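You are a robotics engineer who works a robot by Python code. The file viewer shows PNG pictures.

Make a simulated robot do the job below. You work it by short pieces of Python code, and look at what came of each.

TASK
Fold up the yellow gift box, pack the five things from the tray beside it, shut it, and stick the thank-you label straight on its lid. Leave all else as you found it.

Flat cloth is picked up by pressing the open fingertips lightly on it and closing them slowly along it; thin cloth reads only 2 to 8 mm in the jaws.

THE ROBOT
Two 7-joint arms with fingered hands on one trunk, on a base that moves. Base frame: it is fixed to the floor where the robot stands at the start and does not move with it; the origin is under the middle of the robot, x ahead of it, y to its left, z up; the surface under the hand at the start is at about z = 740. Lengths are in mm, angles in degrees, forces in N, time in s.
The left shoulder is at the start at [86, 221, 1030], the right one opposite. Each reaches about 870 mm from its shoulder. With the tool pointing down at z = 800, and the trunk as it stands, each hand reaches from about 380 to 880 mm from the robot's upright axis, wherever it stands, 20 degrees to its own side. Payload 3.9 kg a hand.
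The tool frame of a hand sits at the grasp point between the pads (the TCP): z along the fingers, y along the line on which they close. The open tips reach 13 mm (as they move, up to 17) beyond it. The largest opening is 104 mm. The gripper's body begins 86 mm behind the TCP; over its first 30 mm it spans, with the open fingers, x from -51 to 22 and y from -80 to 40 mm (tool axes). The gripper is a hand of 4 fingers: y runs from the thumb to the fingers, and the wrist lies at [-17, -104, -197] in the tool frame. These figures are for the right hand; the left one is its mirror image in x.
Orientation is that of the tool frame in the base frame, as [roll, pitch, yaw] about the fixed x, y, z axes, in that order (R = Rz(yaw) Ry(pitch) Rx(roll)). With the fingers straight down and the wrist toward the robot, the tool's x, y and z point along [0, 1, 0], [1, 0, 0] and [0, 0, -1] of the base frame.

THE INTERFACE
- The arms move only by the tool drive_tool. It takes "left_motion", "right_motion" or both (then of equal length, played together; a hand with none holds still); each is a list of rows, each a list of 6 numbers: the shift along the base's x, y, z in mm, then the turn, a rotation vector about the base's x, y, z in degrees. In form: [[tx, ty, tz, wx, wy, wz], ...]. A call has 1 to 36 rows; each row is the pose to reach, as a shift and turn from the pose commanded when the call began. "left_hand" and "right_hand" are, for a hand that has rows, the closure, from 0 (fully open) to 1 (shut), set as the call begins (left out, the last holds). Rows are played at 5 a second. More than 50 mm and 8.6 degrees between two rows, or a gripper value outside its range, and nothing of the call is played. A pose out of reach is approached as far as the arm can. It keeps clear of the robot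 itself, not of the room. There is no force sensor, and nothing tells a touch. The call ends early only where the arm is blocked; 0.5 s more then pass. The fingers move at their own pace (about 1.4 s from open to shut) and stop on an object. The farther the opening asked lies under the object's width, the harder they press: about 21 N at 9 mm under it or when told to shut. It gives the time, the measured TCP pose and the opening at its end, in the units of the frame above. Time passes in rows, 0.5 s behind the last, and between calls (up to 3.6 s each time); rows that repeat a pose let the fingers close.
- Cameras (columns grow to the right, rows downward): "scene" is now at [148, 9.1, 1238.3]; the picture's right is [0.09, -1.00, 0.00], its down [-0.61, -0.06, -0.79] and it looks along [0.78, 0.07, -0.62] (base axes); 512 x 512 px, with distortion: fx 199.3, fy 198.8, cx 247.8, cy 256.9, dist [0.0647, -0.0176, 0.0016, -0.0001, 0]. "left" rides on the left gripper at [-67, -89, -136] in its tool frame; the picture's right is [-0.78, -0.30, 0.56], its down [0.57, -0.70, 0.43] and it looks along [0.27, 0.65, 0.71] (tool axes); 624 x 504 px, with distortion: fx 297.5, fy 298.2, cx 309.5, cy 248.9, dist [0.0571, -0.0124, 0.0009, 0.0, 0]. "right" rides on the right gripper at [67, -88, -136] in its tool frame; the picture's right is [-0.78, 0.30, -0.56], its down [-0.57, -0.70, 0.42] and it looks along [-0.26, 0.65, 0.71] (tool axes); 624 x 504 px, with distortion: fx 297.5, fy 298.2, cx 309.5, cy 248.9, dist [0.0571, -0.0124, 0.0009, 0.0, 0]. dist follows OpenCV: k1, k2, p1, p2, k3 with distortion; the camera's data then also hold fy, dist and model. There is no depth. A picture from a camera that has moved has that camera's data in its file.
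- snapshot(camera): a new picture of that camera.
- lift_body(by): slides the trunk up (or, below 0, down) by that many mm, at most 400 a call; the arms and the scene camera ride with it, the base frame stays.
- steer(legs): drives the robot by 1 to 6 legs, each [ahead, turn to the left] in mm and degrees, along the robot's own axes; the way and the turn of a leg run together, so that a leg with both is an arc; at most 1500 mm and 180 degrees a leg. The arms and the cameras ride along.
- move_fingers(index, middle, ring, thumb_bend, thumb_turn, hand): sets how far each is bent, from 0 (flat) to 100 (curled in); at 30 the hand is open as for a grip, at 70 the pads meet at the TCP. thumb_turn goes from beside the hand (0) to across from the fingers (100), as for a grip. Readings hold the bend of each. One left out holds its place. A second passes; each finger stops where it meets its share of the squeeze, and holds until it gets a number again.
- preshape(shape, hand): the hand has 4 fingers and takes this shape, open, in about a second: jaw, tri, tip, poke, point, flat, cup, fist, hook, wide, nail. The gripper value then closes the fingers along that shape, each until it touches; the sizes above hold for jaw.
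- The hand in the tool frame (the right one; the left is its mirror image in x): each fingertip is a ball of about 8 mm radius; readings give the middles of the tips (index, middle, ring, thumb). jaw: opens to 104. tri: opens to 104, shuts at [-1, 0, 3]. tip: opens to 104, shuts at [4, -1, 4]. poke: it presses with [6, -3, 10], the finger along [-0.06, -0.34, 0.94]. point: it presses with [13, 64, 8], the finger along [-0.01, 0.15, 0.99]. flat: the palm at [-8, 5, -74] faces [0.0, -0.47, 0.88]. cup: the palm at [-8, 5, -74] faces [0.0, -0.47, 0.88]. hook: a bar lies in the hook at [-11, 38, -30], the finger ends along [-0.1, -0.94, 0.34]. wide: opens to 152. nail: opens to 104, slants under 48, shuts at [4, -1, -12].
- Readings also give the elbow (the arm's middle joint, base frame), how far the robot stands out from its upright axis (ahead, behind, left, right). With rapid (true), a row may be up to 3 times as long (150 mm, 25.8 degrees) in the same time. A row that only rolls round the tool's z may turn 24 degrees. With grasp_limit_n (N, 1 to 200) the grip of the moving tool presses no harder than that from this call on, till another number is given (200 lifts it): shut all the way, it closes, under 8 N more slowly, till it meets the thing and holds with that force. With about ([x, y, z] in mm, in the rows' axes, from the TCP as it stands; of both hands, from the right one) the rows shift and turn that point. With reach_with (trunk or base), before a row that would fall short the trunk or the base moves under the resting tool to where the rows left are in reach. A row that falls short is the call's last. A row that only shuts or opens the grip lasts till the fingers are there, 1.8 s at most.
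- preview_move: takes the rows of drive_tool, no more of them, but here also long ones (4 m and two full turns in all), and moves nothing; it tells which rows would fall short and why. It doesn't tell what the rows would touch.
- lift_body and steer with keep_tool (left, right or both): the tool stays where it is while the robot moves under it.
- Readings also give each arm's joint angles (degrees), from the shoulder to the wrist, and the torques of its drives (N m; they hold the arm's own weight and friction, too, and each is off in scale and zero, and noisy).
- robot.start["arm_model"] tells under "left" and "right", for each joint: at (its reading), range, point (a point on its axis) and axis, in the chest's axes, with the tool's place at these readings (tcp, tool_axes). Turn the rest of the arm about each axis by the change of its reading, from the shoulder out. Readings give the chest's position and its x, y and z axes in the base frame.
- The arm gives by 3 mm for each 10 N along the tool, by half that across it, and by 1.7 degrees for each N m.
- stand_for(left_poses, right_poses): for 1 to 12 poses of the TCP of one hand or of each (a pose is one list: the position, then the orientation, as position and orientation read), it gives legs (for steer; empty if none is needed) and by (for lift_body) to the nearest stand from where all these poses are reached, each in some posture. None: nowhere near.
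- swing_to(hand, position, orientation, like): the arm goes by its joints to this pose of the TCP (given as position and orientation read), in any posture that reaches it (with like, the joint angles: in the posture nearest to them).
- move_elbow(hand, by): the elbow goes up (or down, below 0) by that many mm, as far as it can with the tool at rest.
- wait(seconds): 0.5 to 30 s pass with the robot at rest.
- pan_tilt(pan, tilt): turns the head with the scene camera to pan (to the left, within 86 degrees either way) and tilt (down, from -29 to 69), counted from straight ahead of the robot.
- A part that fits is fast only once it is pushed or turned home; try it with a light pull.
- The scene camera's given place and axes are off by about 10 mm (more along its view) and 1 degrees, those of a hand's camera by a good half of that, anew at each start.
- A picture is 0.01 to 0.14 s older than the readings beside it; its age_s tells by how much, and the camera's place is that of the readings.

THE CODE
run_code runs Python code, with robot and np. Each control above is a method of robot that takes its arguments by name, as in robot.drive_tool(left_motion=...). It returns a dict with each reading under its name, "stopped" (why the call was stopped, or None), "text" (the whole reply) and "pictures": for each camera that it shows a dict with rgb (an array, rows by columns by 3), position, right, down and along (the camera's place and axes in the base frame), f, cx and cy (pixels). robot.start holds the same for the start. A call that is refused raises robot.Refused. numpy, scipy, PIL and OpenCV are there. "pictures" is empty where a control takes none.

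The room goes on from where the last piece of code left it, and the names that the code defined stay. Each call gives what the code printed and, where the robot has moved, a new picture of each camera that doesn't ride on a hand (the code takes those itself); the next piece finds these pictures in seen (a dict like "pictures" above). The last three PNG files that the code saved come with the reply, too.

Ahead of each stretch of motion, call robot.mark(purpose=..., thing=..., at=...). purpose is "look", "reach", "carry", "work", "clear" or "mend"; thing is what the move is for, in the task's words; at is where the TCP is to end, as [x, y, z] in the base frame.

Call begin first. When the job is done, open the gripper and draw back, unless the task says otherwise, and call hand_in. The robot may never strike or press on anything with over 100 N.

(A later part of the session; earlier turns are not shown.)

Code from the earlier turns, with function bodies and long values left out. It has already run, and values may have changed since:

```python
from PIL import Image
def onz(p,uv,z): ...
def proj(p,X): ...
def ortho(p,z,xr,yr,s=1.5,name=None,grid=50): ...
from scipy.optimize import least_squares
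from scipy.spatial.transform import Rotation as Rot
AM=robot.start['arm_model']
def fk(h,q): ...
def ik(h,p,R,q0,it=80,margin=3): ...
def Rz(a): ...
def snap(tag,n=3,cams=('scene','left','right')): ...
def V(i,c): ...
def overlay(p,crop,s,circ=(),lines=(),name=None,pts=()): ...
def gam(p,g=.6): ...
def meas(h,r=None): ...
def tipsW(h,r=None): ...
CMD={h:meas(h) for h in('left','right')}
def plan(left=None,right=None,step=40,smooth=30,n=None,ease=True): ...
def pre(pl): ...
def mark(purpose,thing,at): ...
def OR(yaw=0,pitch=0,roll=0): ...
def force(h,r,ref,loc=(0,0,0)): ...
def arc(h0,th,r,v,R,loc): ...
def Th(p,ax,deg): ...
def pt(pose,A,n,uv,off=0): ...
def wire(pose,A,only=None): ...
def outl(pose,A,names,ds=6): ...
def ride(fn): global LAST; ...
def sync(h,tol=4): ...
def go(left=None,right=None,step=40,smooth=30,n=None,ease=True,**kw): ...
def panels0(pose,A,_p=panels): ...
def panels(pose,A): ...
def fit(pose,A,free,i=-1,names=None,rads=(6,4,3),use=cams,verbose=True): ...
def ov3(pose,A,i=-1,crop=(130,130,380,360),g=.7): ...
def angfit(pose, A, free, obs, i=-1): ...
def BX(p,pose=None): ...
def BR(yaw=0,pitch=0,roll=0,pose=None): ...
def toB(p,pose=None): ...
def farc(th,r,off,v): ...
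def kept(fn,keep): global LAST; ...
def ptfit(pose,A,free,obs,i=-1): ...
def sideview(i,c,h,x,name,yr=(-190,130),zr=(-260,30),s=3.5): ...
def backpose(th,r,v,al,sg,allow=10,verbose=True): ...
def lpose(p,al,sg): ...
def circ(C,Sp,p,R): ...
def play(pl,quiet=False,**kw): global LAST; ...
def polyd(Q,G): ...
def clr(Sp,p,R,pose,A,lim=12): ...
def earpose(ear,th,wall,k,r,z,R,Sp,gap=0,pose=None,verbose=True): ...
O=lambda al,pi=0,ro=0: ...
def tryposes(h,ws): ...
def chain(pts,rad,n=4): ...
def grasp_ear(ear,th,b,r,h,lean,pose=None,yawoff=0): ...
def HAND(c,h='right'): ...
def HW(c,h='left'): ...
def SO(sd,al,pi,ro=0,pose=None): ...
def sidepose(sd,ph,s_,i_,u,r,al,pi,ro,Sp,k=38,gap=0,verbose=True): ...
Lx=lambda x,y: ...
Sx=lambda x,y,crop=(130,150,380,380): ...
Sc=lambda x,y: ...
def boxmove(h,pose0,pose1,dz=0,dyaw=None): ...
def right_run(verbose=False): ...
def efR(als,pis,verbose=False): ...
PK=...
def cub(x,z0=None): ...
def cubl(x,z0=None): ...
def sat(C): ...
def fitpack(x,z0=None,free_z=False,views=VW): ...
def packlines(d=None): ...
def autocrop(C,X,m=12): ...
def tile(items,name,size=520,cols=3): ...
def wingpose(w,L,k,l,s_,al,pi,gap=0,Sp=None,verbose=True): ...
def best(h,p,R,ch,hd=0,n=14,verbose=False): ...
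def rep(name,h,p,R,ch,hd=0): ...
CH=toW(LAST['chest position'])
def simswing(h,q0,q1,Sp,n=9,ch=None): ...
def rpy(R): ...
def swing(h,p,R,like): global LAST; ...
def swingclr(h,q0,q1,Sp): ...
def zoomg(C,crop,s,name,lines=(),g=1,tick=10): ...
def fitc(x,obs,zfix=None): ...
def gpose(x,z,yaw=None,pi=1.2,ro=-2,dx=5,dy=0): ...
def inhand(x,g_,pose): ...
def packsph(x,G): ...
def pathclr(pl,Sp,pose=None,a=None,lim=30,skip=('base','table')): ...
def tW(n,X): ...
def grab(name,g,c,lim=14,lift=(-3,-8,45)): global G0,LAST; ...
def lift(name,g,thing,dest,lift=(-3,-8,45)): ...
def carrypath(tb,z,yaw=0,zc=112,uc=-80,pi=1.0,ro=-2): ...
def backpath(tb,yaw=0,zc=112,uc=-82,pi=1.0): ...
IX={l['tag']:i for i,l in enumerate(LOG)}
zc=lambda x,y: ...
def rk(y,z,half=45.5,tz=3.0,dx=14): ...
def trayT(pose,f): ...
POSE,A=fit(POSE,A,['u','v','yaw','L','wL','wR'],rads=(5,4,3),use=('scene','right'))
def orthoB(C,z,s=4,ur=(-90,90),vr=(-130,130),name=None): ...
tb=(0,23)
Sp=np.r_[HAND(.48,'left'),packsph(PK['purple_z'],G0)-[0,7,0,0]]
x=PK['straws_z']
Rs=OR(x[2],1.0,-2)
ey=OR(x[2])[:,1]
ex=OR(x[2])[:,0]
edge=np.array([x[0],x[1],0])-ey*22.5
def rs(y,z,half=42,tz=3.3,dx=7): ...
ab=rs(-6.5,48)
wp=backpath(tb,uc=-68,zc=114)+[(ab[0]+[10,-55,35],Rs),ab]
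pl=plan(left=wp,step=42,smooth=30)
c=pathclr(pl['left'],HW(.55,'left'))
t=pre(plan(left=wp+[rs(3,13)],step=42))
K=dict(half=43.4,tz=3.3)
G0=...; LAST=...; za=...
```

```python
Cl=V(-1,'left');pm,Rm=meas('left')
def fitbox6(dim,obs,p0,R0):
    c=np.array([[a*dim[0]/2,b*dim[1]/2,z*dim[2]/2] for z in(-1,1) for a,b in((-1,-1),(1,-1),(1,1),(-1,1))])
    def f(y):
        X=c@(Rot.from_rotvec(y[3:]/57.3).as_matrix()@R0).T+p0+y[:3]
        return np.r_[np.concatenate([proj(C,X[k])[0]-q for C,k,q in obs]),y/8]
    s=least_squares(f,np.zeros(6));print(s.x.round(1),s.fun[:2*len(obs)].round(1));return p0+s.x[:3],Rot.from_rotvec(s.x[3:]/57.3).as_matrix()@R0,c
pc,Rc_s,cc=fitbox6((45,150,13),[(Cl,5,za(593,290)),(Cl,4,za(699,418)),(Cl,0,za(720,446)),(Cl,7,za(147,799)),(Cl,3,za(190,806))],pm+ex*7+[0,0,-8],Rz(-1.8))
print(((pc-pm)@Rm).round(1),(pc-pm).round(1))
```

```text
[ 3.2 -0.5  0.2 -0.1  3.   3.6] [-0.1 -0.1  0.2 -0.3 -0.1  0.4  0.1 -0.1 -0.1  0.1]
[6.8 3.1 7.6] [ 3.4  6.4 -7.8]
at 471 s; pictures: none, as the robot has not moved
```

```python
tb=(-3,-8)
wp=carrypath(tb,41.8,yaw=-3,ro=.5,zc=114,uc=-62)
wp[0]=(BX((-66,215,112)),wp[0][1])
X=np.concatenate([np.linspace(cc[a],cc[b],8) for a,b in((0,1),(1,2),(2,3),(3,0),(4,5),(5,6),(6,7),(7,4))])@Rc_s.T+pc
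Sp=np.r_[HAND(.6,'left'),np.c_[(X-pm)@Rm,np.zeros(len(X))]]
pl=plan(left=wp,step=38,smooth=25);c=pathclr(pl['left'],Sp);t=pre(pl);print(len(pl['left']),c,t[:30])
if min(v[0] for v in c.values())>8 and t.startswith('every'):
    play(pl)
    snap('st_in',2)
    overlay(gam(V(-1,'left'),.8),(0,0,624,504),1.8,lines=wire(POSE,A),name='a.png')
```

```text
16 {'F': (14.0, 65, 6), 'oL': (13.4, 75, 7), 'sL': (10.8, 72, 6), 'eFL': (17.2, 75, 7), 'iL': (11.2, 72, 6), 'wL': (23.9, 17, 8), 'B': (29.6, 17, 15), 'L': (29.7, 17, 15)} every row is in reach
left fin
t=475.1 stop=None
 left: p=[90.4 79.4 41.9] err=[-0.5  1.3  0.1] [-0.2 -0.2 -0.2] w=40.1 bend=[54.0, 55.0, 56.0, 55.0, 100.0] elbow=[-273.  288.  114.]
    tips=[[118.8, 73.5, 38.8], [115.8, 93.6, 39.2], [113.8, 114.2, 42.2], [62.2, 75.6, 38.3]]
    q=[14.2, 14.5, -39.7, 110.7, -9.6, -87.4, 51.0] tq=[12.1, 0.16, 2.18, 8.09, -0.7, 0.48, 0.3]
 right: p=[   8.8 -186.4  118.8] err=[3.  0.3 0. ] [-0.1  0.  -0.1] w=152.0 bend=[14.0, 16.0, 13.0, 0.0, 96.0] elbow=[-303. -489.  414.]
    tips=[[26.3, -108.1, 146.5], [50.3, -116.9, 146.7], [74.2, -128.5, 150.8], [-24.8, -264.3, 118.1]]
    q=[36.5, 96.1, -62.8, 115.3, -40.9, 32.3, 104.8] tq=[8.94, 8.3, 8.53, 0.76, 1.01, -0.23, 0.02]
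at 475 s; pictures: scene, a.png
```

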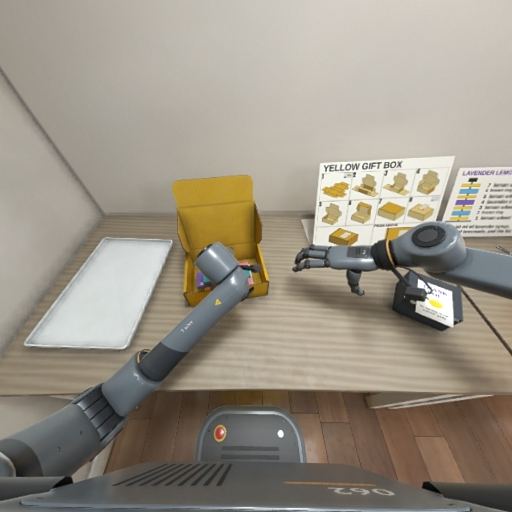

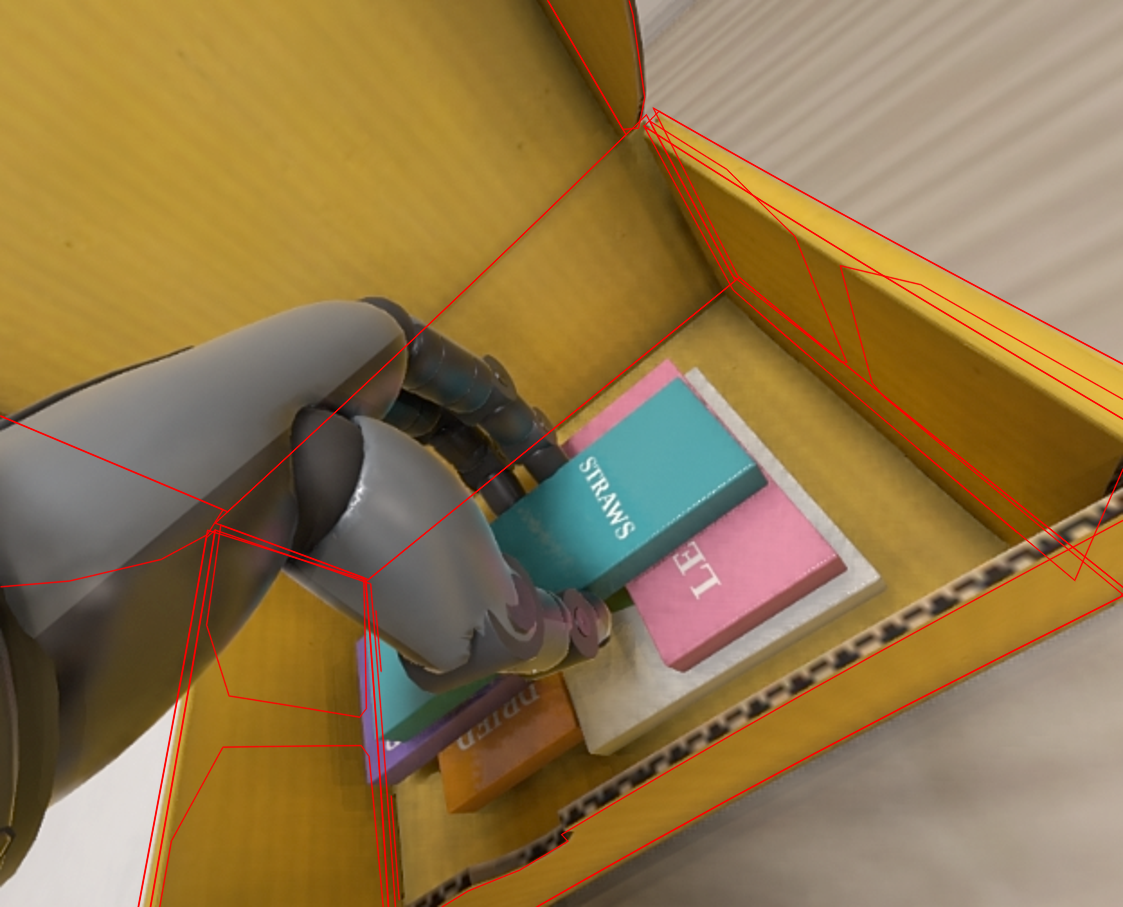

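```python
Cl=V(-1,'left')
print(toB(onz(Cl,[np.array([369,772])/1.8,np.array([357,643])/1.8],28.8)).round(1))
from scipy.optimize import minimize
HL=HAND(0,'left')
def bpose(y,Sp=HL):
    al,pi,ro,v_,z_=y;R=SO('L',al,pi,ro);p=BX((120,v_,z_))-R@Sp[12,:3]
    n=BX((1,0,0))-BX((0,0,0))
    for _ in range(3):p=p-n*clr(Sp,p,R,POSE,A,lim=200)['B'][1]
    return p,R
for al,pi,ro in [(0,20,0),(0,20,-10),(0,20,10),(-10,25,10),(-10,25,20),(-10,35,10),(-20,35,10),(-20,35,20),(-20,45,20),(-30,45,25)]:
    p,R=bpose([al,pi,ro,65,48]);X=toB(HL[:,:3]@R.T+p)
    print((al,pi,ro),'tips',X[[12,25,38,51]].round().tolist(),'wrist',X[63].round(),{k:v for k,v in clr(HL,p,R,POSE,{**A,'L':-12},lim=25).items()},'d',np.linalg.norm(R@HL[63,:3]+p-(CH+[88,221,5])).round())
```

```text
Traceback (most recent call last):
  File "code174", line 3, in <module>
    print(toB(onz(Cl,[np.array([369,772])/1.8,np.array([357,643])/1.8],28.8)).round(1))
              ~~~^^^^^^^^^^^^^^^^^^^^^^^^^^^^^^^^^^^^^^^^^^^^^^^^^^^^^^^^^^^
  File "code2", line 8, in onz
    d=ray(p,uv); o=np.array(p['position']); t=(z-o[2])/d[:,2]
  File "code2", line 4, in ray
    n=cv2.undistortPoints(np.array(uv,float).reshape(-1,1,2),K(p),np.array(p['dist'],float)).reshape(-1,2)
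                                                             ~^^^
TypeError: 'dict' object is not callable
at 475 s; pictures: none, as the robot has not moved
```

```python
def K(p): return np.array([[p['f'],0,p['cx']],[0,p['fy'],p['cy']],[0,0,1.]])
print(np.round(proj(Cl,onz(Cl,[[100,400]],20)),2))
print(toB(onz(Cl,[np.array([369,772])/1.8,np.array([357,643])/1.8],28.8)).round(1))
from scipy.optimize import minimize
HL=HAND(0,'left')
def bpose(y,Sp=HL):
    al,pi,ro,v_,z_=y;R=SO('L',al,pi,ro);p=BX((150,v_,z_))-R@Sp[12,:3]
    n=BX((1,0,0))-BX((0,0,0))
    for _ in range(4):p=p-n*clr(Sp,p,R,POSE,A,lim=200)['B'][1]
    return p,R
for al,pi,ro in [(0,20,0),(0,20,-10),(0,20,10),(-10,25,10),(-10,25,20),(-10,35,10),(-20,35,10),(-20,35,20),(-20,45,20),(-30,45,25)]:
    p,R=bpose([al,pi,ro,65,48]);X=toB(HL[:,:3]@R.T+p)
    print((al,pi,ro),'tips',X[[12,25,38,51]].round().tolist(),'wrist',X[63].round(),{k:v for k,v in clr(HL,p,R,POSE,{**A,'L':-12},lim=25).items()},'d',np.linalg.norm(R@HL[63,:3]+p-(CH+[88,221,5])).round())
```

```text
[[100.02 399.98]]
[[-26.6  94.7  28.8]
 [ 24.5  97.3  28.8]]
(0, 20, 0) tips [[95.0, 65.0, 48.0], [118.0, 64.0, 47.0], [142.0, 65.0, 51.0], [107.0, 178.0, 9.0]] wrist [124. 287. 180.] {'B': (6, 0.0), 'L': (1, -7.5), 'oL': (1, 19.1), 'sL': (2, 18.4), 'iL': (2, 18.6), 'eBL': (2, 20.3), 'wL': (1, -6.9), 'table': (51, 1.2)} d 584.0
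(0, 20, -10) tips [[92.0, 65.0, 48.0], [114.0, 64.0, 43.0], [138.0, 65.0, 43.0], [97.0, 178.0, 8.0]] wrist [143. 287. 173.] {'B': (12, -0.0), 'L': (1, -0.5), 'oL': (1, 22.5), 'sL': (2, 22.3), 'iL': (2, 22.4), 'eBL': (2, 22.5), 'wL': (1, 0.3), 'table': (51, -0.3)} d 605.0
(0, 20, 10) tips [[101.0, 65.0, 48.0], [124.0, 64.0, 51.0], [147.0, 65.0, 59.0], [120.0, 178.0, 12.0]] wrist [107. 287. 183.] {'B': (5, -0.0), 'L': (1, -10.1), 'oL': (1, 16.5), 'sL': (2, 15.8), 'iL': (2, 16.0), 'eBL': (1, 18.4), 'wL': (1, -10.7), 'table': (51, 3.9)} d 567.0
(-10, 25, 10) tips [[104.0, 65.0, 48.0], [127.0, 68.0, 52.0], [149.0, 73.0, 59.0], [105.0, 176.0, 2.0]] wrist [ 72. 295. 164.] {'B': (5, -0.0), 'L': (2, -10.7), 'oL': (1, 10.3), 'sL': (1, 9.9), 'iL': (2, 10.6), 'eBL': (1, 12.9), 'wL': (1, -8.2), 'table': (51, -5.7)} d 545.0
(-10, 25, 20) tips [[111.0, 65.0, 48.0], [133.0, 67.0, 55.0], [154.0, 73.0, 67.0], [120.0, 177.0, 7.0]] wrist [ 60. 292. 164.] {'B': (4, 0.0), 'L': (2, -10.3), 'oL': (1, 8.3), 'sL': (1, 7.0), 'iL': (1, 7.7), 'eBL': (1, 10.8), 'wL': (1, -9.8), 'table': (51, -1.5)} d 533.0
(-10, 35, 10) tips [[107.0, 65.0, 48.0], [129.0, 68.0, 52.0], [152.0, 74.0, 59.0], [113.0, 166.0, -16.0]] wrist [ 80. 312. 122.] {'B': (3, 0.0), 'L': (2, -6.5), 'oL': (1, 2.1), 'sL': (1, 4.7), 'iL': (2, 5.8), 'eBL': (2, 4.2), 'wL': (2, -6.0), 'table': (49, -9.0)} d 572.0
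(-20, 35, 10) tips [[115.0, 65.0, 48.0], [137.0, 71.0, 52.0], [158.0, 81.0, 59.0], [103.0, 166.0, -16.0]] wrist [ 46. 304. 122.] {'B': (2, 0.4), 'L': (2, -6.8), 'oL': (1, 1.2), 'sL': (1, 3.3), 'iL': (1, 5.0), 'eBL': (1, 3.2), 'wL': (2, -5.7), 'table': (49, -9.0)} d 541.0
(-20, 35, 20) tips [[126.0, 65.0, 48.0], [147.0, 71.0, 56.0], [166.0, 81.0, 67.0], [124.0, 169.0, -10.0]] wrist [ 44. 299. 124.] {'B': (1, 0.2), 'L': (1, -4.0), 'oL': (0, 1.8), 'sL': (0, 3.8), 'iL': (1, 5.7), 'eBL': (1, 2.9), 'wL': (1, -4.3), 'table': (50, -8.5)} d 538.0
(-20, 45, 20) tips [[128.0, 65.0, 48.0], [149.0, 71.0, 56.0], [168.0, 81.0, 67.0], [136.0, 159.0, -26.0]] wrist [ 57. 312.  83.] {'B': (1, -0.0), 'L': (2, 2.7), 'oL': (1, 2.6), 'sL': (1, 7.2), 'iL': (1, 9.8), 'eBL': (1, 0.5), 'wL': (2, 3.4), 'table': (47, -10.0)} d 573.0
(-30, 45, 25) tips [[145.0, 65.0, 48.0], [164.0, 74.0, 58.0], [180.0, 87.0, 70.0], [142.0, 162.0, -22.0]] wrist [ 30. 295.  84.] {'B': (0, -0.0), 'L': (1, 4.3), 'oL': (0, 2.0), 'sL': (56, 6.3), 'iL': (0, 9.7), 'eBL': (0, 0.3), 'wL': (1, 4.8), 'table': (47, -10.0)} d 547.0
at 475 s; pictures: none, as the robot has not moved
```

```python
SHL=CH+[88,221,5]
res=[]
for al in (0,-10,-20,-30):
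  for pi in (-5,5,15):
    for ro in (-12,-20,-28,-36):
      for v_ in (60,75):
        p,R=bpose([al,pi,ro,v_,45]);X=toB(HL[:,:3]@R.T+p);c=clr(HL,p,R,POSE,{**A,'L':-12},lim=60)
        res.append((al,pi,ro,v_,min(c['L'][1],c['wL'][1]),c['B'][0],c['table'][1],np.linalg.norm(R@HL[63,:3]+p-SHL).round()))
for r_ in sorted([r_ for r_ in res if r_[4]>7 and r_[6]>6],key=lambda r_:r_[-1])[:12]:print(r_)
```

```text
(-30, 15, -36, 75, 9.1, 12, 6.6, np.float64(564.0))
(-30, -5, -28, 60, 7.6, 12, 17.5, np.float64(572.0))
(-30, -5, -28, 75, 8.6, 12, 17.5, np.float64(573.0))
(-30, 5, -36, 60, 10.2, 12, 11.9, np.float64(578.0))
(-30, 5, -36, 75, 13.1, 12, 11.9, np.float64(579.0))
(-20, 5, -28, 60, 8.5, 12, 17.7, np.float64(589.0))
(-20, 5, -28, 75, 10.1, 12, 17.7, np.float64(590.0))
(-20, 15, -36, 60, 12.8, 12, 6.6, np.float64(598.0))
(-30, -5, -36, 60, 17.7, 12, 11.7, np.float64(598.0))
(-30, -5, -36, 75, 18.0, 12, 11.7, np.float64(599.0))
(-20, 15, -36, 75, 14.7, 12, 6.6, np.float64(600.0))
(-10, -5, -20, 60, 8.4, 12, 23.7, np.float64(603.0))
at 475 s; pictures: none, as the robot has not moved
```

```python
SL=HAND(.42,'left');Ab={**A,'L':-12}
for y in ([-22,0,-30,75,52],[-18,0,-28,72,52],[-25,0,-34,72,55]):
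    p,R=bpose(y,SL);print(y,toB(p).round(),clr(SL,p,R,POSE,Ab,lim=25),np.linalg.norm(R@SL[63,:3]+p-SHL).round())
bk=bpose([-20,0,-30,72,53],SL);nB=BX((1,0,0))-BX((0,0,0));vB=BX((0,1,0))-BX((0,0,0))
R0=CMD['left'][1]
wpL=[(BX((-3,-8,85)),R0),(BX((-10,-4,114)),R0),(BX((-58,25,116)),R0),(BX((-62,190,114)),BR(-12)),(BX((45,262,108)),SO('L',-35,0,-14)),(bk[0]+nB*22+vB*75+[0,0,22],bk[1]),(bk[0]+nB*14+vB*8,bk[1]),(bk[0]+nB*1,bk[1])]
plL=plan(left=wpL,step=42,smooth=22);print(len(plL['left']),pathclr(plL['left'][:-2],SL,skip=('base',)),pre(plL)[:300])
# right hand
def lidpt(L,T,l,v_,off=0,pose=None): return pt(pose or POSE,{**A,'L':L,'T':T},'T',(314+l,v_),off)
vP=18
def pinchpose(L,T,pi,l=58,back=0):
    R=BR(0,pi,0);c=lidpt(L,T,l,vP,-.85);return (c-R@np.array([0,0,4.+back]),R)
pp0=pinchpose(-3,0,4);print(toB(pp0[0]).round())
prep=pinchpose(-3,0,8,back=42)
q0=np.array(LAST['right_joint angles'])
for s in ([90,45,-80,85,66,-67,73],[70,45,-55,90,45,-80,75]):
    q1,e=ik('right',prep[0]-CH,prep[1],s);print(q1.round(),e);simswing('right',q0,q1,HW(0,'right'))
```

```text
[-22, 0, -30, 75, 52] [ 89. 114.  53.] {'B': (12, 0.0), 'L': (8, 13.5), 'oL': (51, 19.4), 'sL': (45, 23.9), 'eBL': (51, 21.4), 'wL': (55, 18.3)} 600.0
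[-18, 0, -28, 72, 52] [ 91. 111.  53.] {'B': (12, 0.0), 'L': (8, 12.5), 'oL': (51, 17.7), 'sL': (46, 22.6), 'eBL': (51, 19.7), 'wL': (55, 16.3)} 604.0
[-25, 0, -34, 72, 55] [ 87. 111.  55.] {'B': (12, -0.0), 'L': (9, 13.2), 'oL': (51, 15.2), 'sL': (46, 20.5), 'iL': (51, 22.9), 'eBL': (51, 17.2), 'wL': (55, 21.4)} 602.0
22 {'B': (16.3, 12, 19), 'L': (22.9, 11, 19), 'F': (19.4, 51, 3), 'oL': (16.2, 25, 6), 'sL': (15.5, 25, 6), 'iL': (17.7, 12, 6), 'eFL': (23.9, 25, 6), 'wL': (16.4, 30, 5), 'eBL': (21.7, 12, 19)} every row is in reach
left fingertips at the last pose, as now bent (base frame): [[639.0, 455.0, 796.0], [653.0, 466.0, 786.0], [669.0, 478.0, 778.0], [612.0, 504.0, 792.0]]
[106.  18. 297.]
[101.  35. -78.  94.  62. -74.  78.] 0.04084150647940396
   [   9. -183.  118.] [ 0.07  0.16 -0.98] [0.38 0.91 0.17] el [-301. -488.  415.] zmin 107.0 v -96.0 {}
   [  95. -131.  183.] [ 0.26  0.33 -0.91] [0.48 0.77 0.42] el [-266. -479.  396.] zmin 149.0 v -56.0 {'wR': (12, 39.8)}
   [166. -93. 246.] [ 0.4   0.43 -0.81] [0.55 0.6  0.58] el [-228. -464.  385.] zmin 198.0 v -32.0 {'T': (12, 36.8)}
   [219. -62. 298.] [ 0.48  0.46 -0.75] [0.62 0.42 0.66] el [-189. -441.  383.] zmin 243.0 v -14.0 {}
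   [255. -29. 333.] [ 0.51  0.45 -0.74] [0.71 0.27 0.65] el [-152. -411.  391.] zmin 278.0 v 8.0 {}
   [272.   9. 350.] [ 0.48  0.41 -0.78] [0.79 0.18 0.58] el [-120. -374.  406.] zmin 302.0 v 39.0 {'T': (51, 13.3)}
   [266.  50. 353.] [ 0.4   0.33 -0.86] [0.88 0.14 0.46] el [ -95. -333.  428.] zmin 316.0 v 80.0 {'T': (51, 16.9)}
   [237.  90. 347.] [ 0.28  0.2  -0.94] [0.94 0.14 0.31] el [ -80. -288.  455.] zmin 324.0 v 138.0 {'T': (50, 42.7)}
   [189. 120. 338.] [ 0.14  0.02 -0.99] [0.98 0.15 0.14] el [ -75. -240.  485.] zmin 330.0 v 193.0 {}
[ 86.  27. -60.  92.  47. -87.  68.] 0.06505315293491286
   [   9. -183.  118.] [ 0.07  0.16 -0.98] [0.38 0.91 0.17] el [-301. -488.  415.] zmin 107.0 v -96.0 {}
   [ 102. -131.  183.] [ 0.3   0.32 -0.9 ] [0.46 0.78 0.43] el [-266. -479.  390.] zmin 149.0 v -55.0 {'wR': (12, 37.6)}
   [178. -95. 251.] [ 0.48  0.39 -0.78] [0.51 0.6  0.62] el [-227. -463.  371.] zmin 199.0 v -33.0 {'T': (12, 37.0)}
   [234. -70. 306.] [ 0.59  0.4  -0.7 ] [0.57 0.41 0.71] el [-188. -438.  360.] zmin 246.0 v -22.0 {}
   [272. -45. 343.] [ 0.62  0.37 -0.69] [0.65 0.24 0.72] el [-151. -406.  357.] zmin 281.0 v -9.0 {}
   [288. -12. 359.] [ 0.59  0.32 -0.74] [0.75 0.12 0.65] el [-118. -368.  360.] zmin 304.0 v 20.0 {'T': (51, 22.4)}
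   [281.  30. 358.] [ 0.49  0.26 -0.83] [0.85 0.07 0.52] el [ -91. -324.  370.] zmin 316.0 v 77.0 {'T': (51, 6.6)}
   [247.  77. 349.] [ 0.33  0.17 -0.93] [0.93 0.09 0.35] el [ -72. -276.  385.] zmin 322.0 v 136.0 {'T': (50, 35.1)}
   [189. 120. 338.] [ 0.14  0.02 -0.99] [0.98 0.15 0.14] el [ -63. -225.  403.] zmin 330.0 v 193.0 {}
at 475 s; pictures: scene
```

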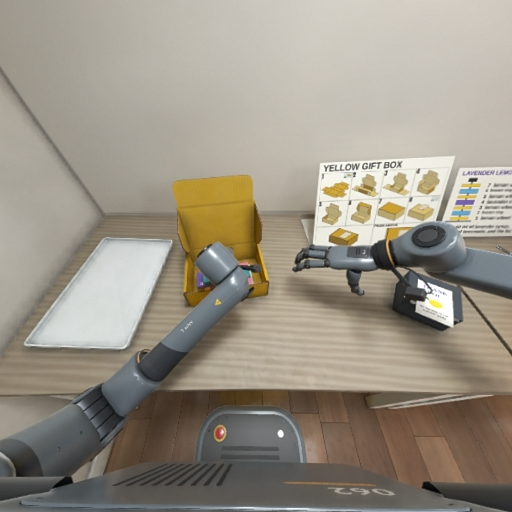

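```python
mark('clear','straws',wpL[1][0])
r=robot.drive_tool(left_motion=[[0,0,0,0,0,0]],left_hand=.6);LAST=r;print(r['left_width'])
mark('reach','back wall of the gift box, to steady it',wpL[-1][0])
play(plL)
snap('backstop',3)
POSE,A=fit(POSE,A,['u','v','yaw','L','wL','wR','T'],rads=(5,4,3))
print(toB(tipsW('left')).round(1))
ov3(POSE,A,crop=(150,150,330,320))
```

```text
59.7
t=481.3 stop=None
 left: p=[165.3 210.5  53.6] err=[-0.  -0.   0.1] [ 0.2 -0.3  0.1] w=59.7 bend=[47.0, 47.0, 47.0, 48.0, 100.0] elbow=[-137.  334.  222.]
    tips=[[174.8, 171.5, 54.8], [190.7, 181.8, 45.9], [208.3, 191.7, 37.3], [145.0, 244.4, 50.8]]
    q=[42.7, 26.7, -7.4, 60.1, 76.2, -96.6, -37.6] tq=[24.25, 5.3, 3.64, 7.79, 0.2, -0.02, 0.26]
 right: p=[   8.8 -186.1  118.9] err=[3.  0.6 0.1] [-0.1  0.  -0.1] w=152.0 bend=[14.0, 16.0, 13.0, 0.0, 96.0] elbow=[-303. -489.  414.]
    tips=[[26.4, -107.8, 146.6], [50.3, -116.6, 146.8], [74.2, -128.2, 150.9], [-24.7, -264.0, 118.2]]
    q=[36.5, 96.1, -62.8, 115.3, -40.9, 32.4, 104.9] tq=[8.65, 8.9, 8.75, 0.8, 0.94, -0.31, 0.09]
{'u': 92.8, 'v': 86.5, 'yaw': 8.9, 'L': -2.9, 'wL': 90.7, 'wR': 86.7, 'T': 2.2} {'scene': 383, 'left': 10, 'right': 246} med 0.2
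[[ 94.3  71.2  54.8]
 [111.5  79.   45.9]
 [130.4  86.   37.3]
 [ 76.1 147.9  50.8]]
at 481 s; pictures: scene, a.png, b.png, c.png
```

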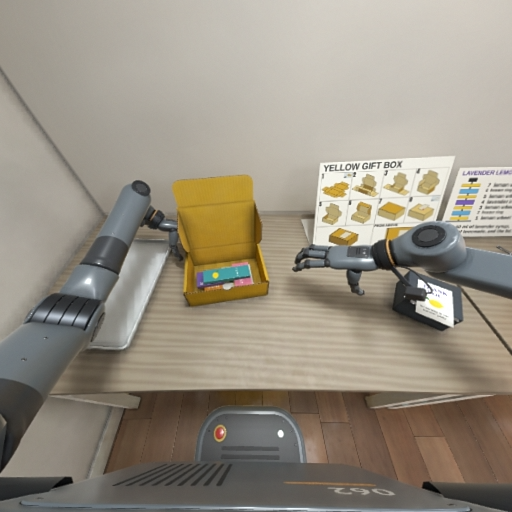

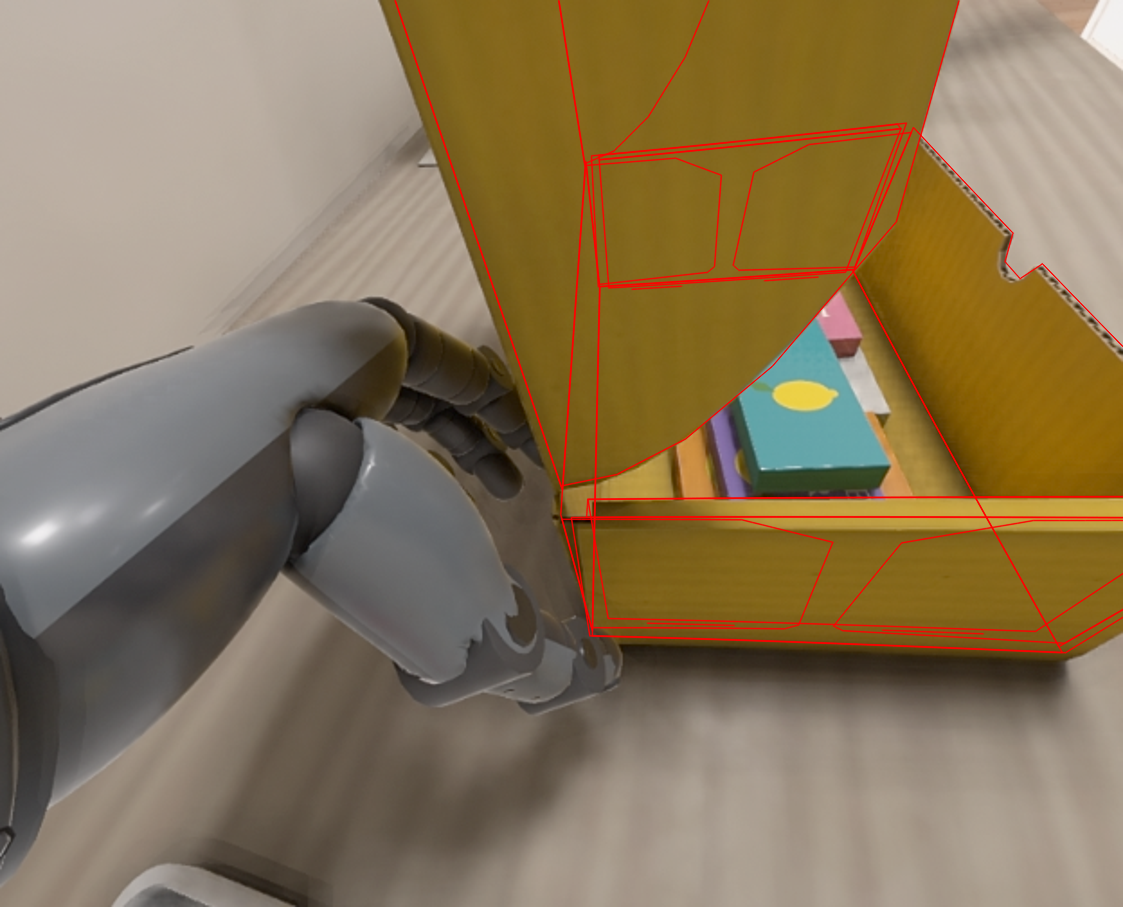

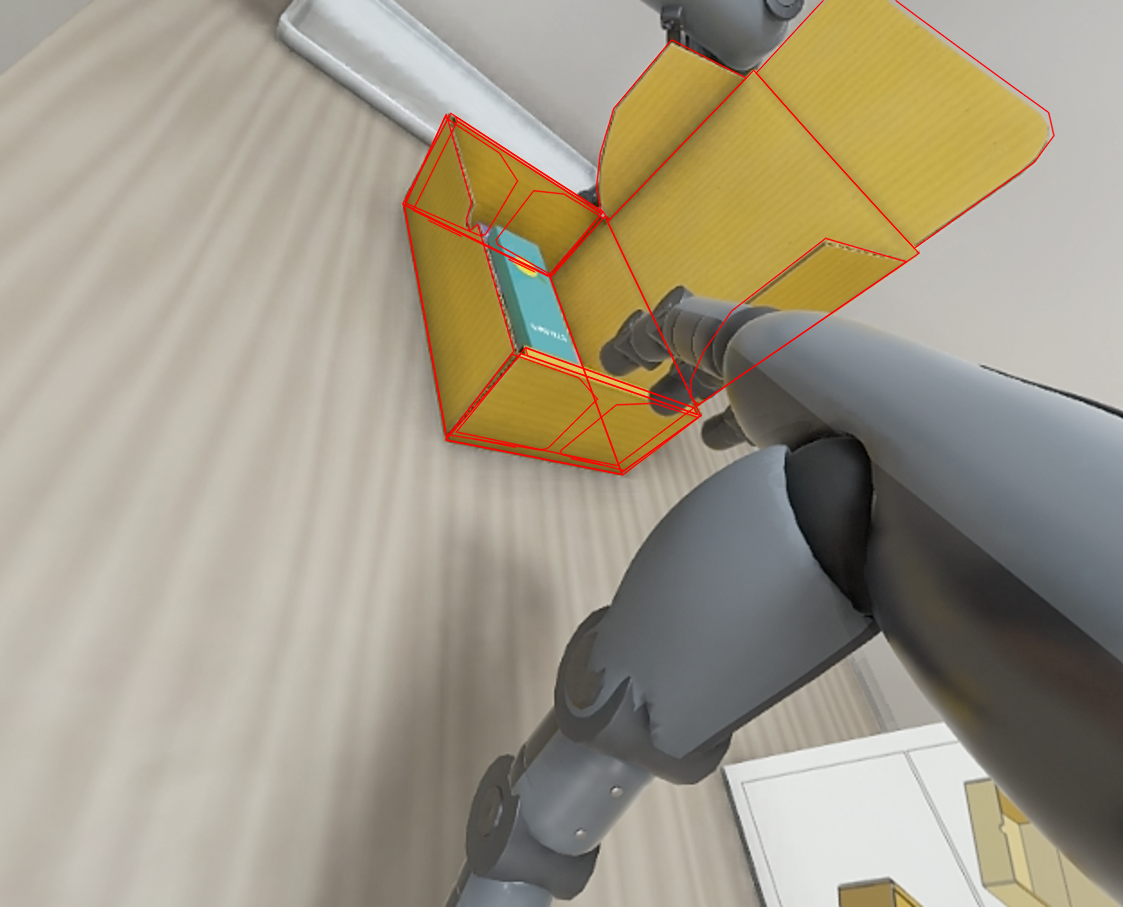

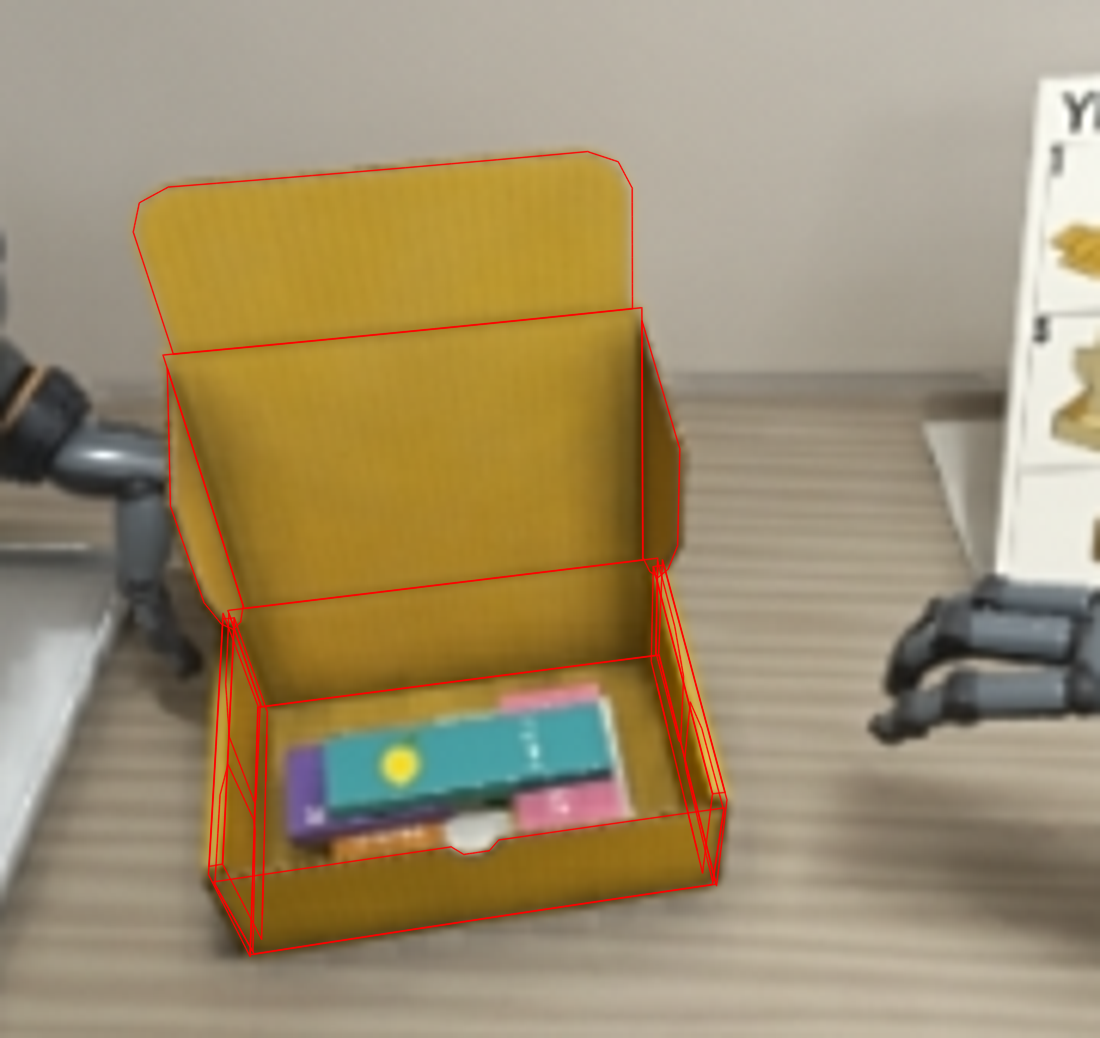

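```python
q0=np.array(LAST['right_joint angles']);SR0=HW(0,'right')
for tgt in [(20,-30,345),(0,-60,335),(30,-10,355)]:
    P_=(BX(tgt),BR(0,8))
    q1,e=ik('right',P_[0]-CH,P_[1],[70,45,-55,100,45,-80,75]);print(tgt,q1.round(),round(e,1),swingclr('right',q0,q1,SR0))
# fold path in joint space
def chain_ik(h,ws,q):
    for p,R in ws:
        q,e=ik(h,p-CH,R,q);rg=np.array(AM[h]['range']);print('  ',toB(p).round(),q.round(),round(e,1),'el',(fk(h,q)[2][3]+CH).round())
    return q
fold=[pinchpose(L,T,pi) for L,T,pi in[(-3,2,4),(-3,12,20),(-4,30,36),(-6,50,50),(-8,70,62),(-9,88,70),(-10,102,74)]]
q=chain_ik('right',fold,q1)
SP=HAND(.98,'right')
for (L,T,pi),(p,R) in zip([(-3,2,4),(-3,12,20),(-4,30,36),(-6,50,50),(-8,70,62),(-9,88,70),(-10,102,74)],fold):print(clr(SP,p,R,POSE,{**A,'L':L,'T':T},lim=30))
```

```text
(20, -30, 345) [ 80.  40. -55. 116.  50. -95.  74.] 0.0 40.5
(0, -60, 335) [ 75.  46. -53. 123.  50. -95.  74.] 0.2 43.2
(30, -10, 355) [ 83.  36. -56. 111.  50. -95.  74.] 0.0 39.4
   [104.  18. 297.] [ 84.  26. -62.  89.  49. -84.  68.] 0.0 el [ -62. -222.  392.]
   [ 93.  18. 297.] [ 80.  31. -68. 103.  30. -81.  80.] 0.0 el [ -68. -255.  375.]
   [ 78.  18. 292.] [ 76.  34. -75. 110.   7. -81.  90.] 0.0 el [ -75. -274.  354.]
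   [ 67.  18. 281.] [ 72.  34. -83. 110. -14. -82. 100.] 0.0 el [ -81. -281.  334.]
   [ 60.  18. 266.] [ 70.  33. -89. 106. -32. -84. 108.] 0.0 el [ -85. -278.  316.]
   [ 56.  18. 249.] [ 68.  31. -94. 100. -42. -87. 114.] 0.1 el [ -88. -271.  301.]
   [ 57.  18. 235.] [ 67.  29. -96.  96. -47. -88. 118.] 0.0 el [ -89. -264.  293.]
{'T': (38, -0.4)}
{'T': (38, -1.0)}
{'T': (38, -0.9)}
{'T': (38, -0.5)}
{'T': (38, -0.0)}
{'T': (12, 0.1)}
{'T': (12, -0.2)}
at 481 s; pictures: none, as the robot has not moved
```

```python
P_=(BX((20,-30,345)),BR(0,8));q1,e=ik('right',P_[0]-CH,P_[1],[70,45,-55,100,45,-80,75])
pp0=pinchpose(-2.9,1.5,4)
mark('reach','front flap of the lid',pp0[0])
swing('right',*P_,q1)
wp=[(BX((92,15,342)),BR(0,4)),pinchpose(-2.9,1.5,4,back=28),pp0]
pl=plan(right=wp,step=28,smooth=15);print(pathclr(pl['right'],HW(.62,'right')),pre(plan(right=wp+fold))[:200])
play(pl,right_hand=.62)
snap('tuck_pre',2)
_,A1=fit(POSE,A,['L','T'],names=['L','T'],rads=(5,4,3))
ov3(POSE,A1,crop=(150,130,330,320))
```

```text
t=484.6 stop=None
 left: p=[165.1 211.   53.8] err=[-0.2  0.5  0.3] [-0.   0.1  0. ] w=59.7 bend=[47.0, 47.0, 47.0, 48.0, 100.0] elbow=[-138.  335.  220.]
    tips=[[174.6, 172.0, 55.1], [190.4, 182.3, 46.1], [208.0, 192.1, 37.3], [144.9, 245.0, 51.0]]
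    q=[43.0, 26.8, -7.4, 59.8, 76.4, -96.9, -37.5] tq=[24.08, 5.17, 3.18, 7.92, 0.12, 0.06, 0.28]
 right: p=[118.1  60.4 343.4] err=[ 0.9  0.5 -1.6] [-0.1  0.2  0.2] w=152.0 bend=[14.0, 16.0, 13.0, 0.0, 96.0] elbow=[ -77. -292.  389.]
    tips=[[194.5, 88.0, 368.1], [200.0, 63.1, 368.4], [203.2, 36.8, 372.6], [34.5, 46.8, 345.8]]
    q=[79.2, 38.5, -54.4, 114.8, 49.0, -95.4, 73.1] tq=[14.72, 4.25, 9.91, 0.32, -1.52, 0.41, 0.15]
{'T': (20.8, 25, 2)} every row is in reach
right fingertips at the last pose, as now bent (base frame): [[629.0, 401.0, 1059.0], [637.0, 376.0, 1061.0], [641.0, 350.0, 1060.0], [589.0, 374.0, 899.0]]
t=486.9 stop=None
 left: p=[165.2 211.   53.7] err=[-0.1  0.5  0.2] [-0.   0.1  0. ] w=59.7 bend=[47.0, 47.0, 47.0, 48.0, 100.0] elbow=[-138.  335.  220.]
    tips=[[174.7, 172.0, 55.0], [190.5, 182.3, 46.0], [208.1, 192.1, 37.2], [145.0, 245.0, 50.9]]
    q=[43.0, 26.7, -7.4, 59.7, 76.4, -96.9, -37.5] tq=[23.79, 5.43, 3.28, 8.07, 0.14, -0.01, 0.3]
 right: p=[193.8 122.6 298.4] err=[0.5 2.1 1.5] [ 0.  -0.1  0. ] w=58.2 bend=[48.0, 48.0, 48.0, 47.0, 100.0] elbow=[ -63. -218.  383.]
    tips=[[228.1, 138.0, 297.2], [231.6, 117.3, 296.8], [234.4, 95.3, 300.8], [154.6, 116.2, 292.5]]
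    q=[83.6, 24.0, -60.7, 88.1, 47.3, -85.5, 67.0] tq=[17.22, 4.87, 9.25, 0.78, -1.38, 0.23, 0.08]
{'L': -4.0, 'T': 4.4} {'scene': 39, 'left': 4, 'right': 30} med 0.24
at 487 s; pictures: scene, a.png, b.png, c.png
```

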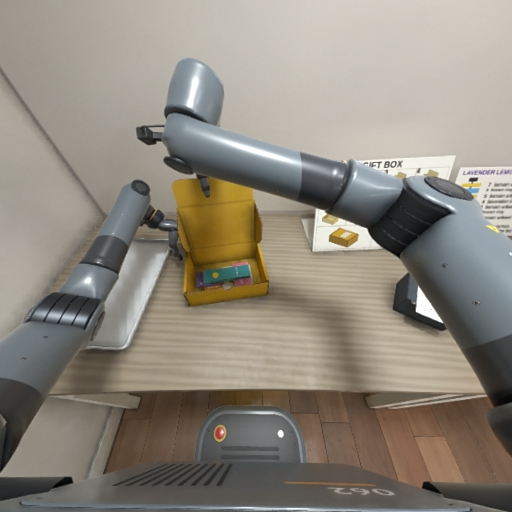

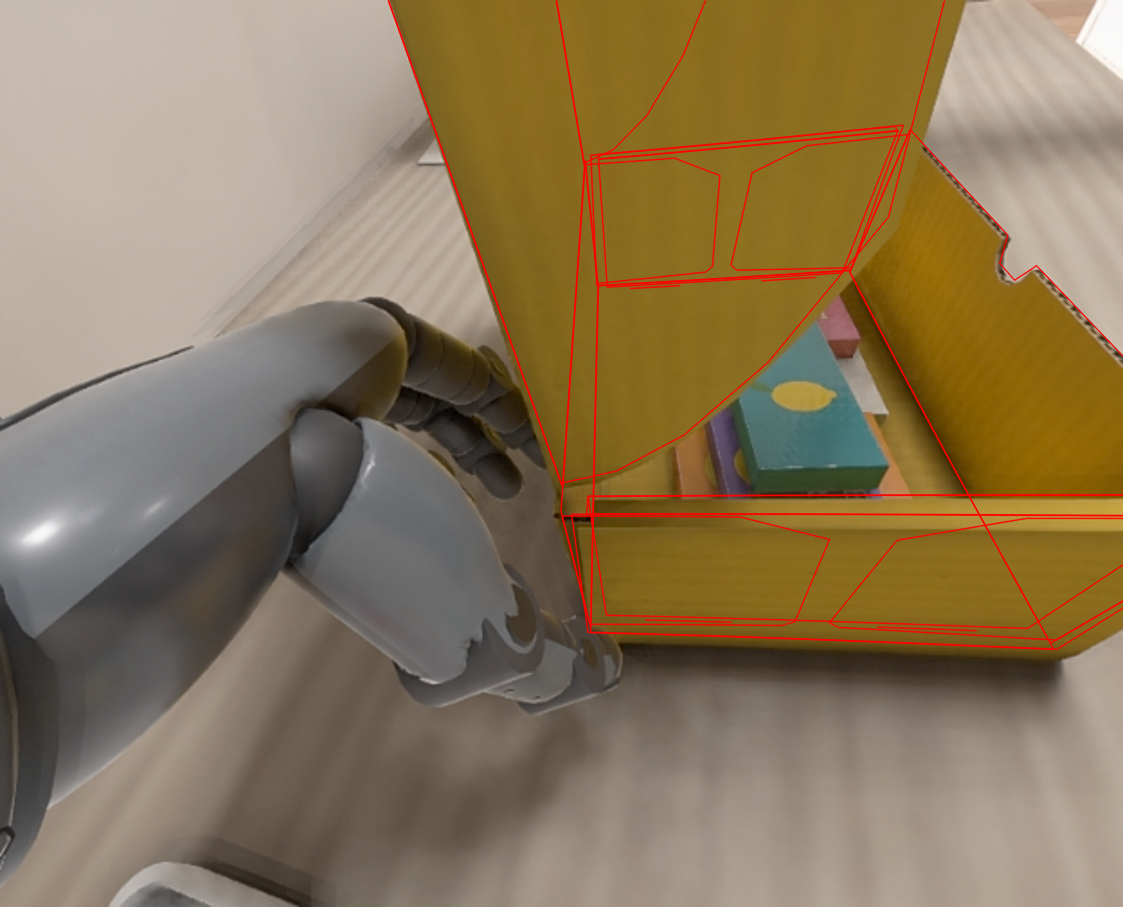

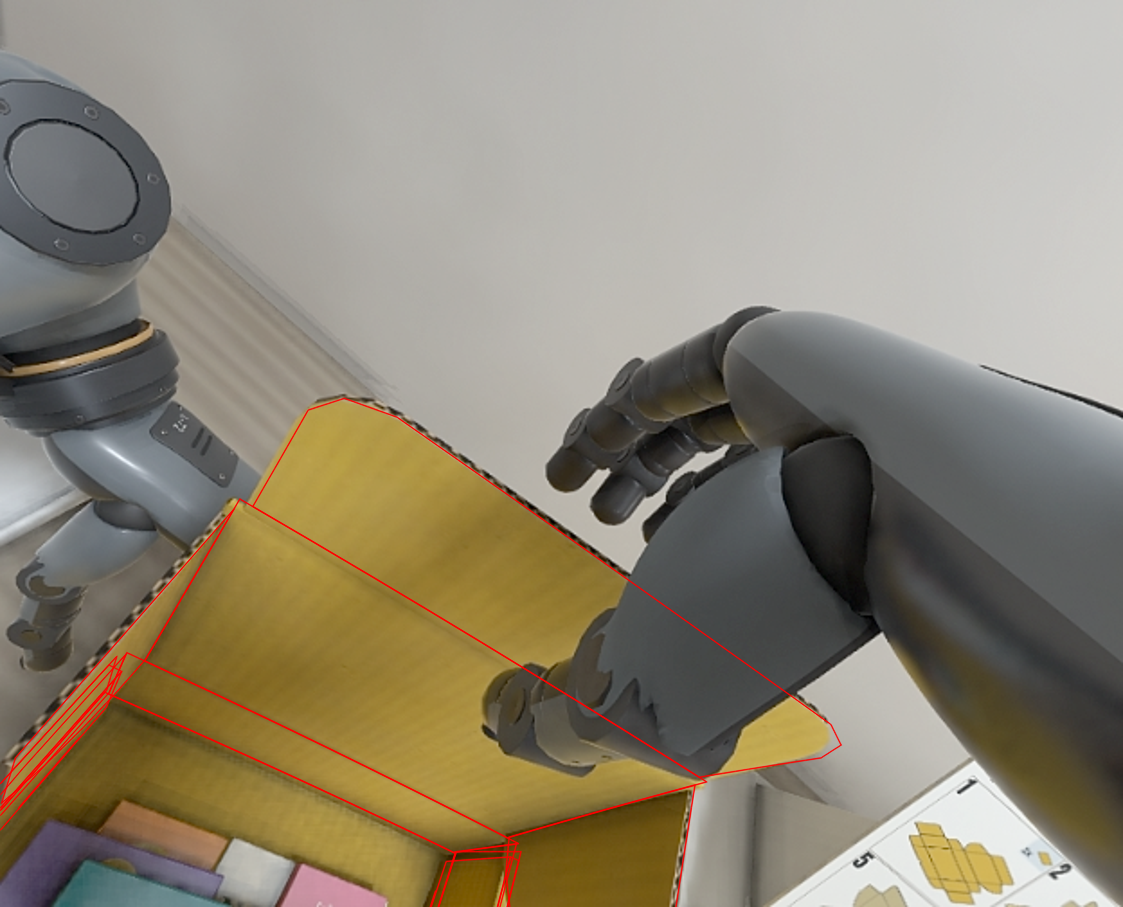

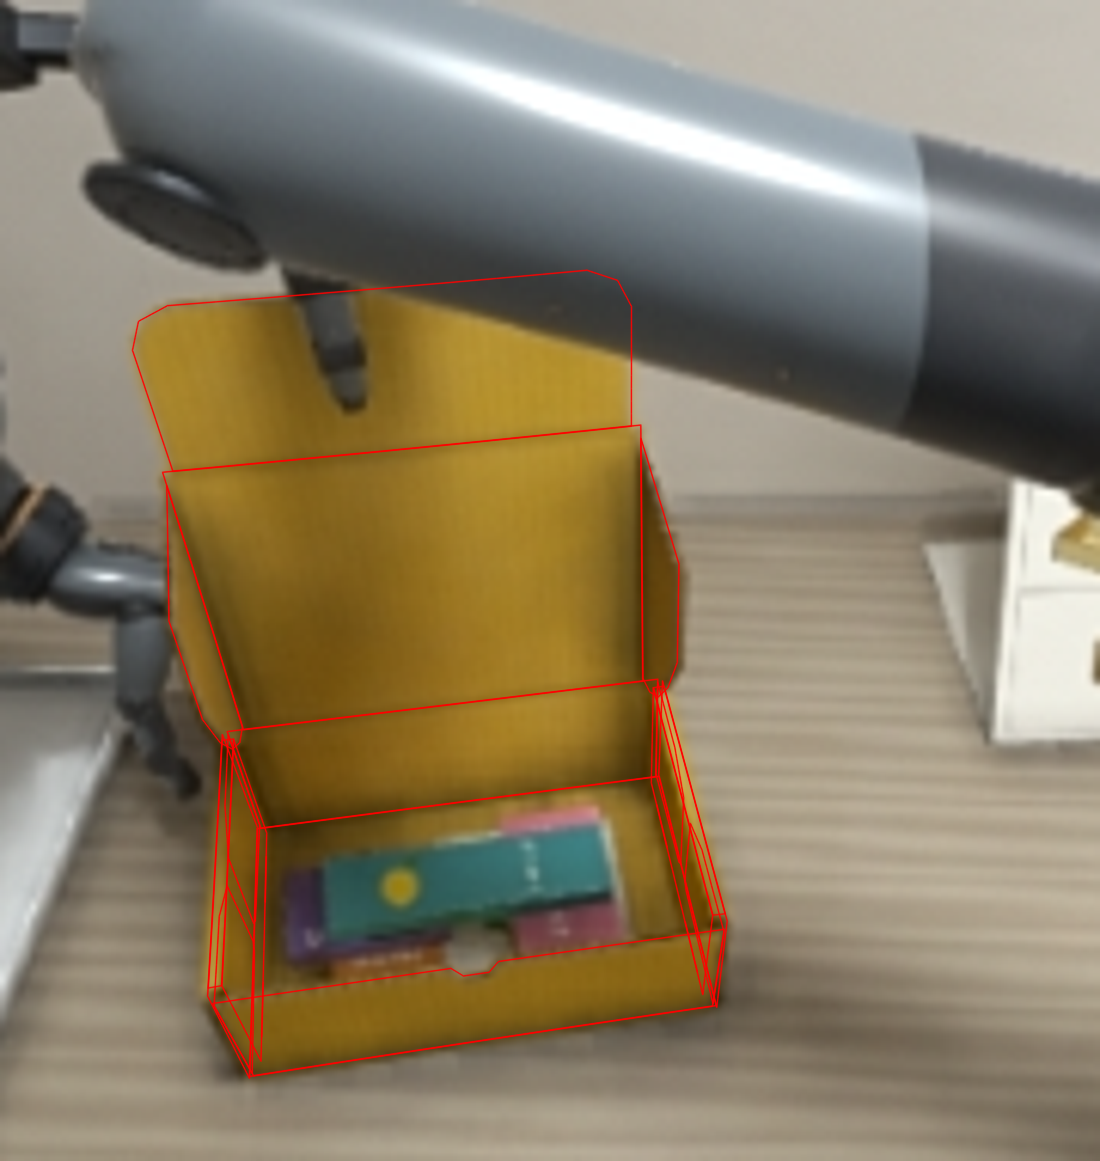

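```python
mark('work','fold the front flap of the lid',fold[-1][0])
r=robot.drive_tool(right_motion=[[0,0,0,0,0,0]],right_hand=1,grasp_limit_n=14);LAST=r;print(r['right_width'],r['right_bend'])
go(right=fold[1:4],step=34,smooth=10,ease=False)
snap('tuck_mid',2)
_,A1=fit(POSE,{**A,'L':-6,'T':50},['L','T'],names=['L','T','wL','wR'],rads=(6,4,3))
ov3(POSE,A1,crop=(150,130,330,320))
```

```text
0.1 [70.0, 71.0, 70.0, 69.0, 100.0]
t=491.5 stop=None
 left: p=[163.9 211.4  53.8] err=[-1.4  0.9  0.3] [0.2 0.1 0. ] w=59.7 bend=[47.0, 47.0, 47.0, 48.0, 100.0] elbow=[-134.  333.  222.]
    tips=[[173.4, 172.3, 55.0], [189.2, 182.7, 46.0], [206.7, 192.5, 37.2], [143.6, 245.4, 51.1]]
    q=[43.0, 26.6, -7.5, 59.2, 76.3, -96.6, -37.9] tq=[23.84, 5.51, 3.34, 8.09, 0.15, -0.04, 0.31]
 right: p=[152.7 114.4 287.4] err=[-3.8 -0.3  6.4] [ 0.3 -0.7  0.3] w=0.1 bend=[70.0, 71.0, 70.0, 69.0, 100.0] elbow=[ -83. -281.  322.]
    tips=[[157.6, 122.4, 288.7], [160.6, 105.3, 289.2], [162.3, 85.3, 291.3], [148.3, 114.0, 279.2]]
    q=[70.0, 33.1, -80.9, 110.0, -16.2, -81.1, 97.5] tq=[9.9, 2.27, 5.23, 0.7, 0.91, 0.11, 0.09]
{'L': -2.9, 'T': 41.1} {'scene': 75, 'left': 7, 'right': 49} med 0.34
at 492 s; pictures: scene, a.png, b.png, c.png
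```

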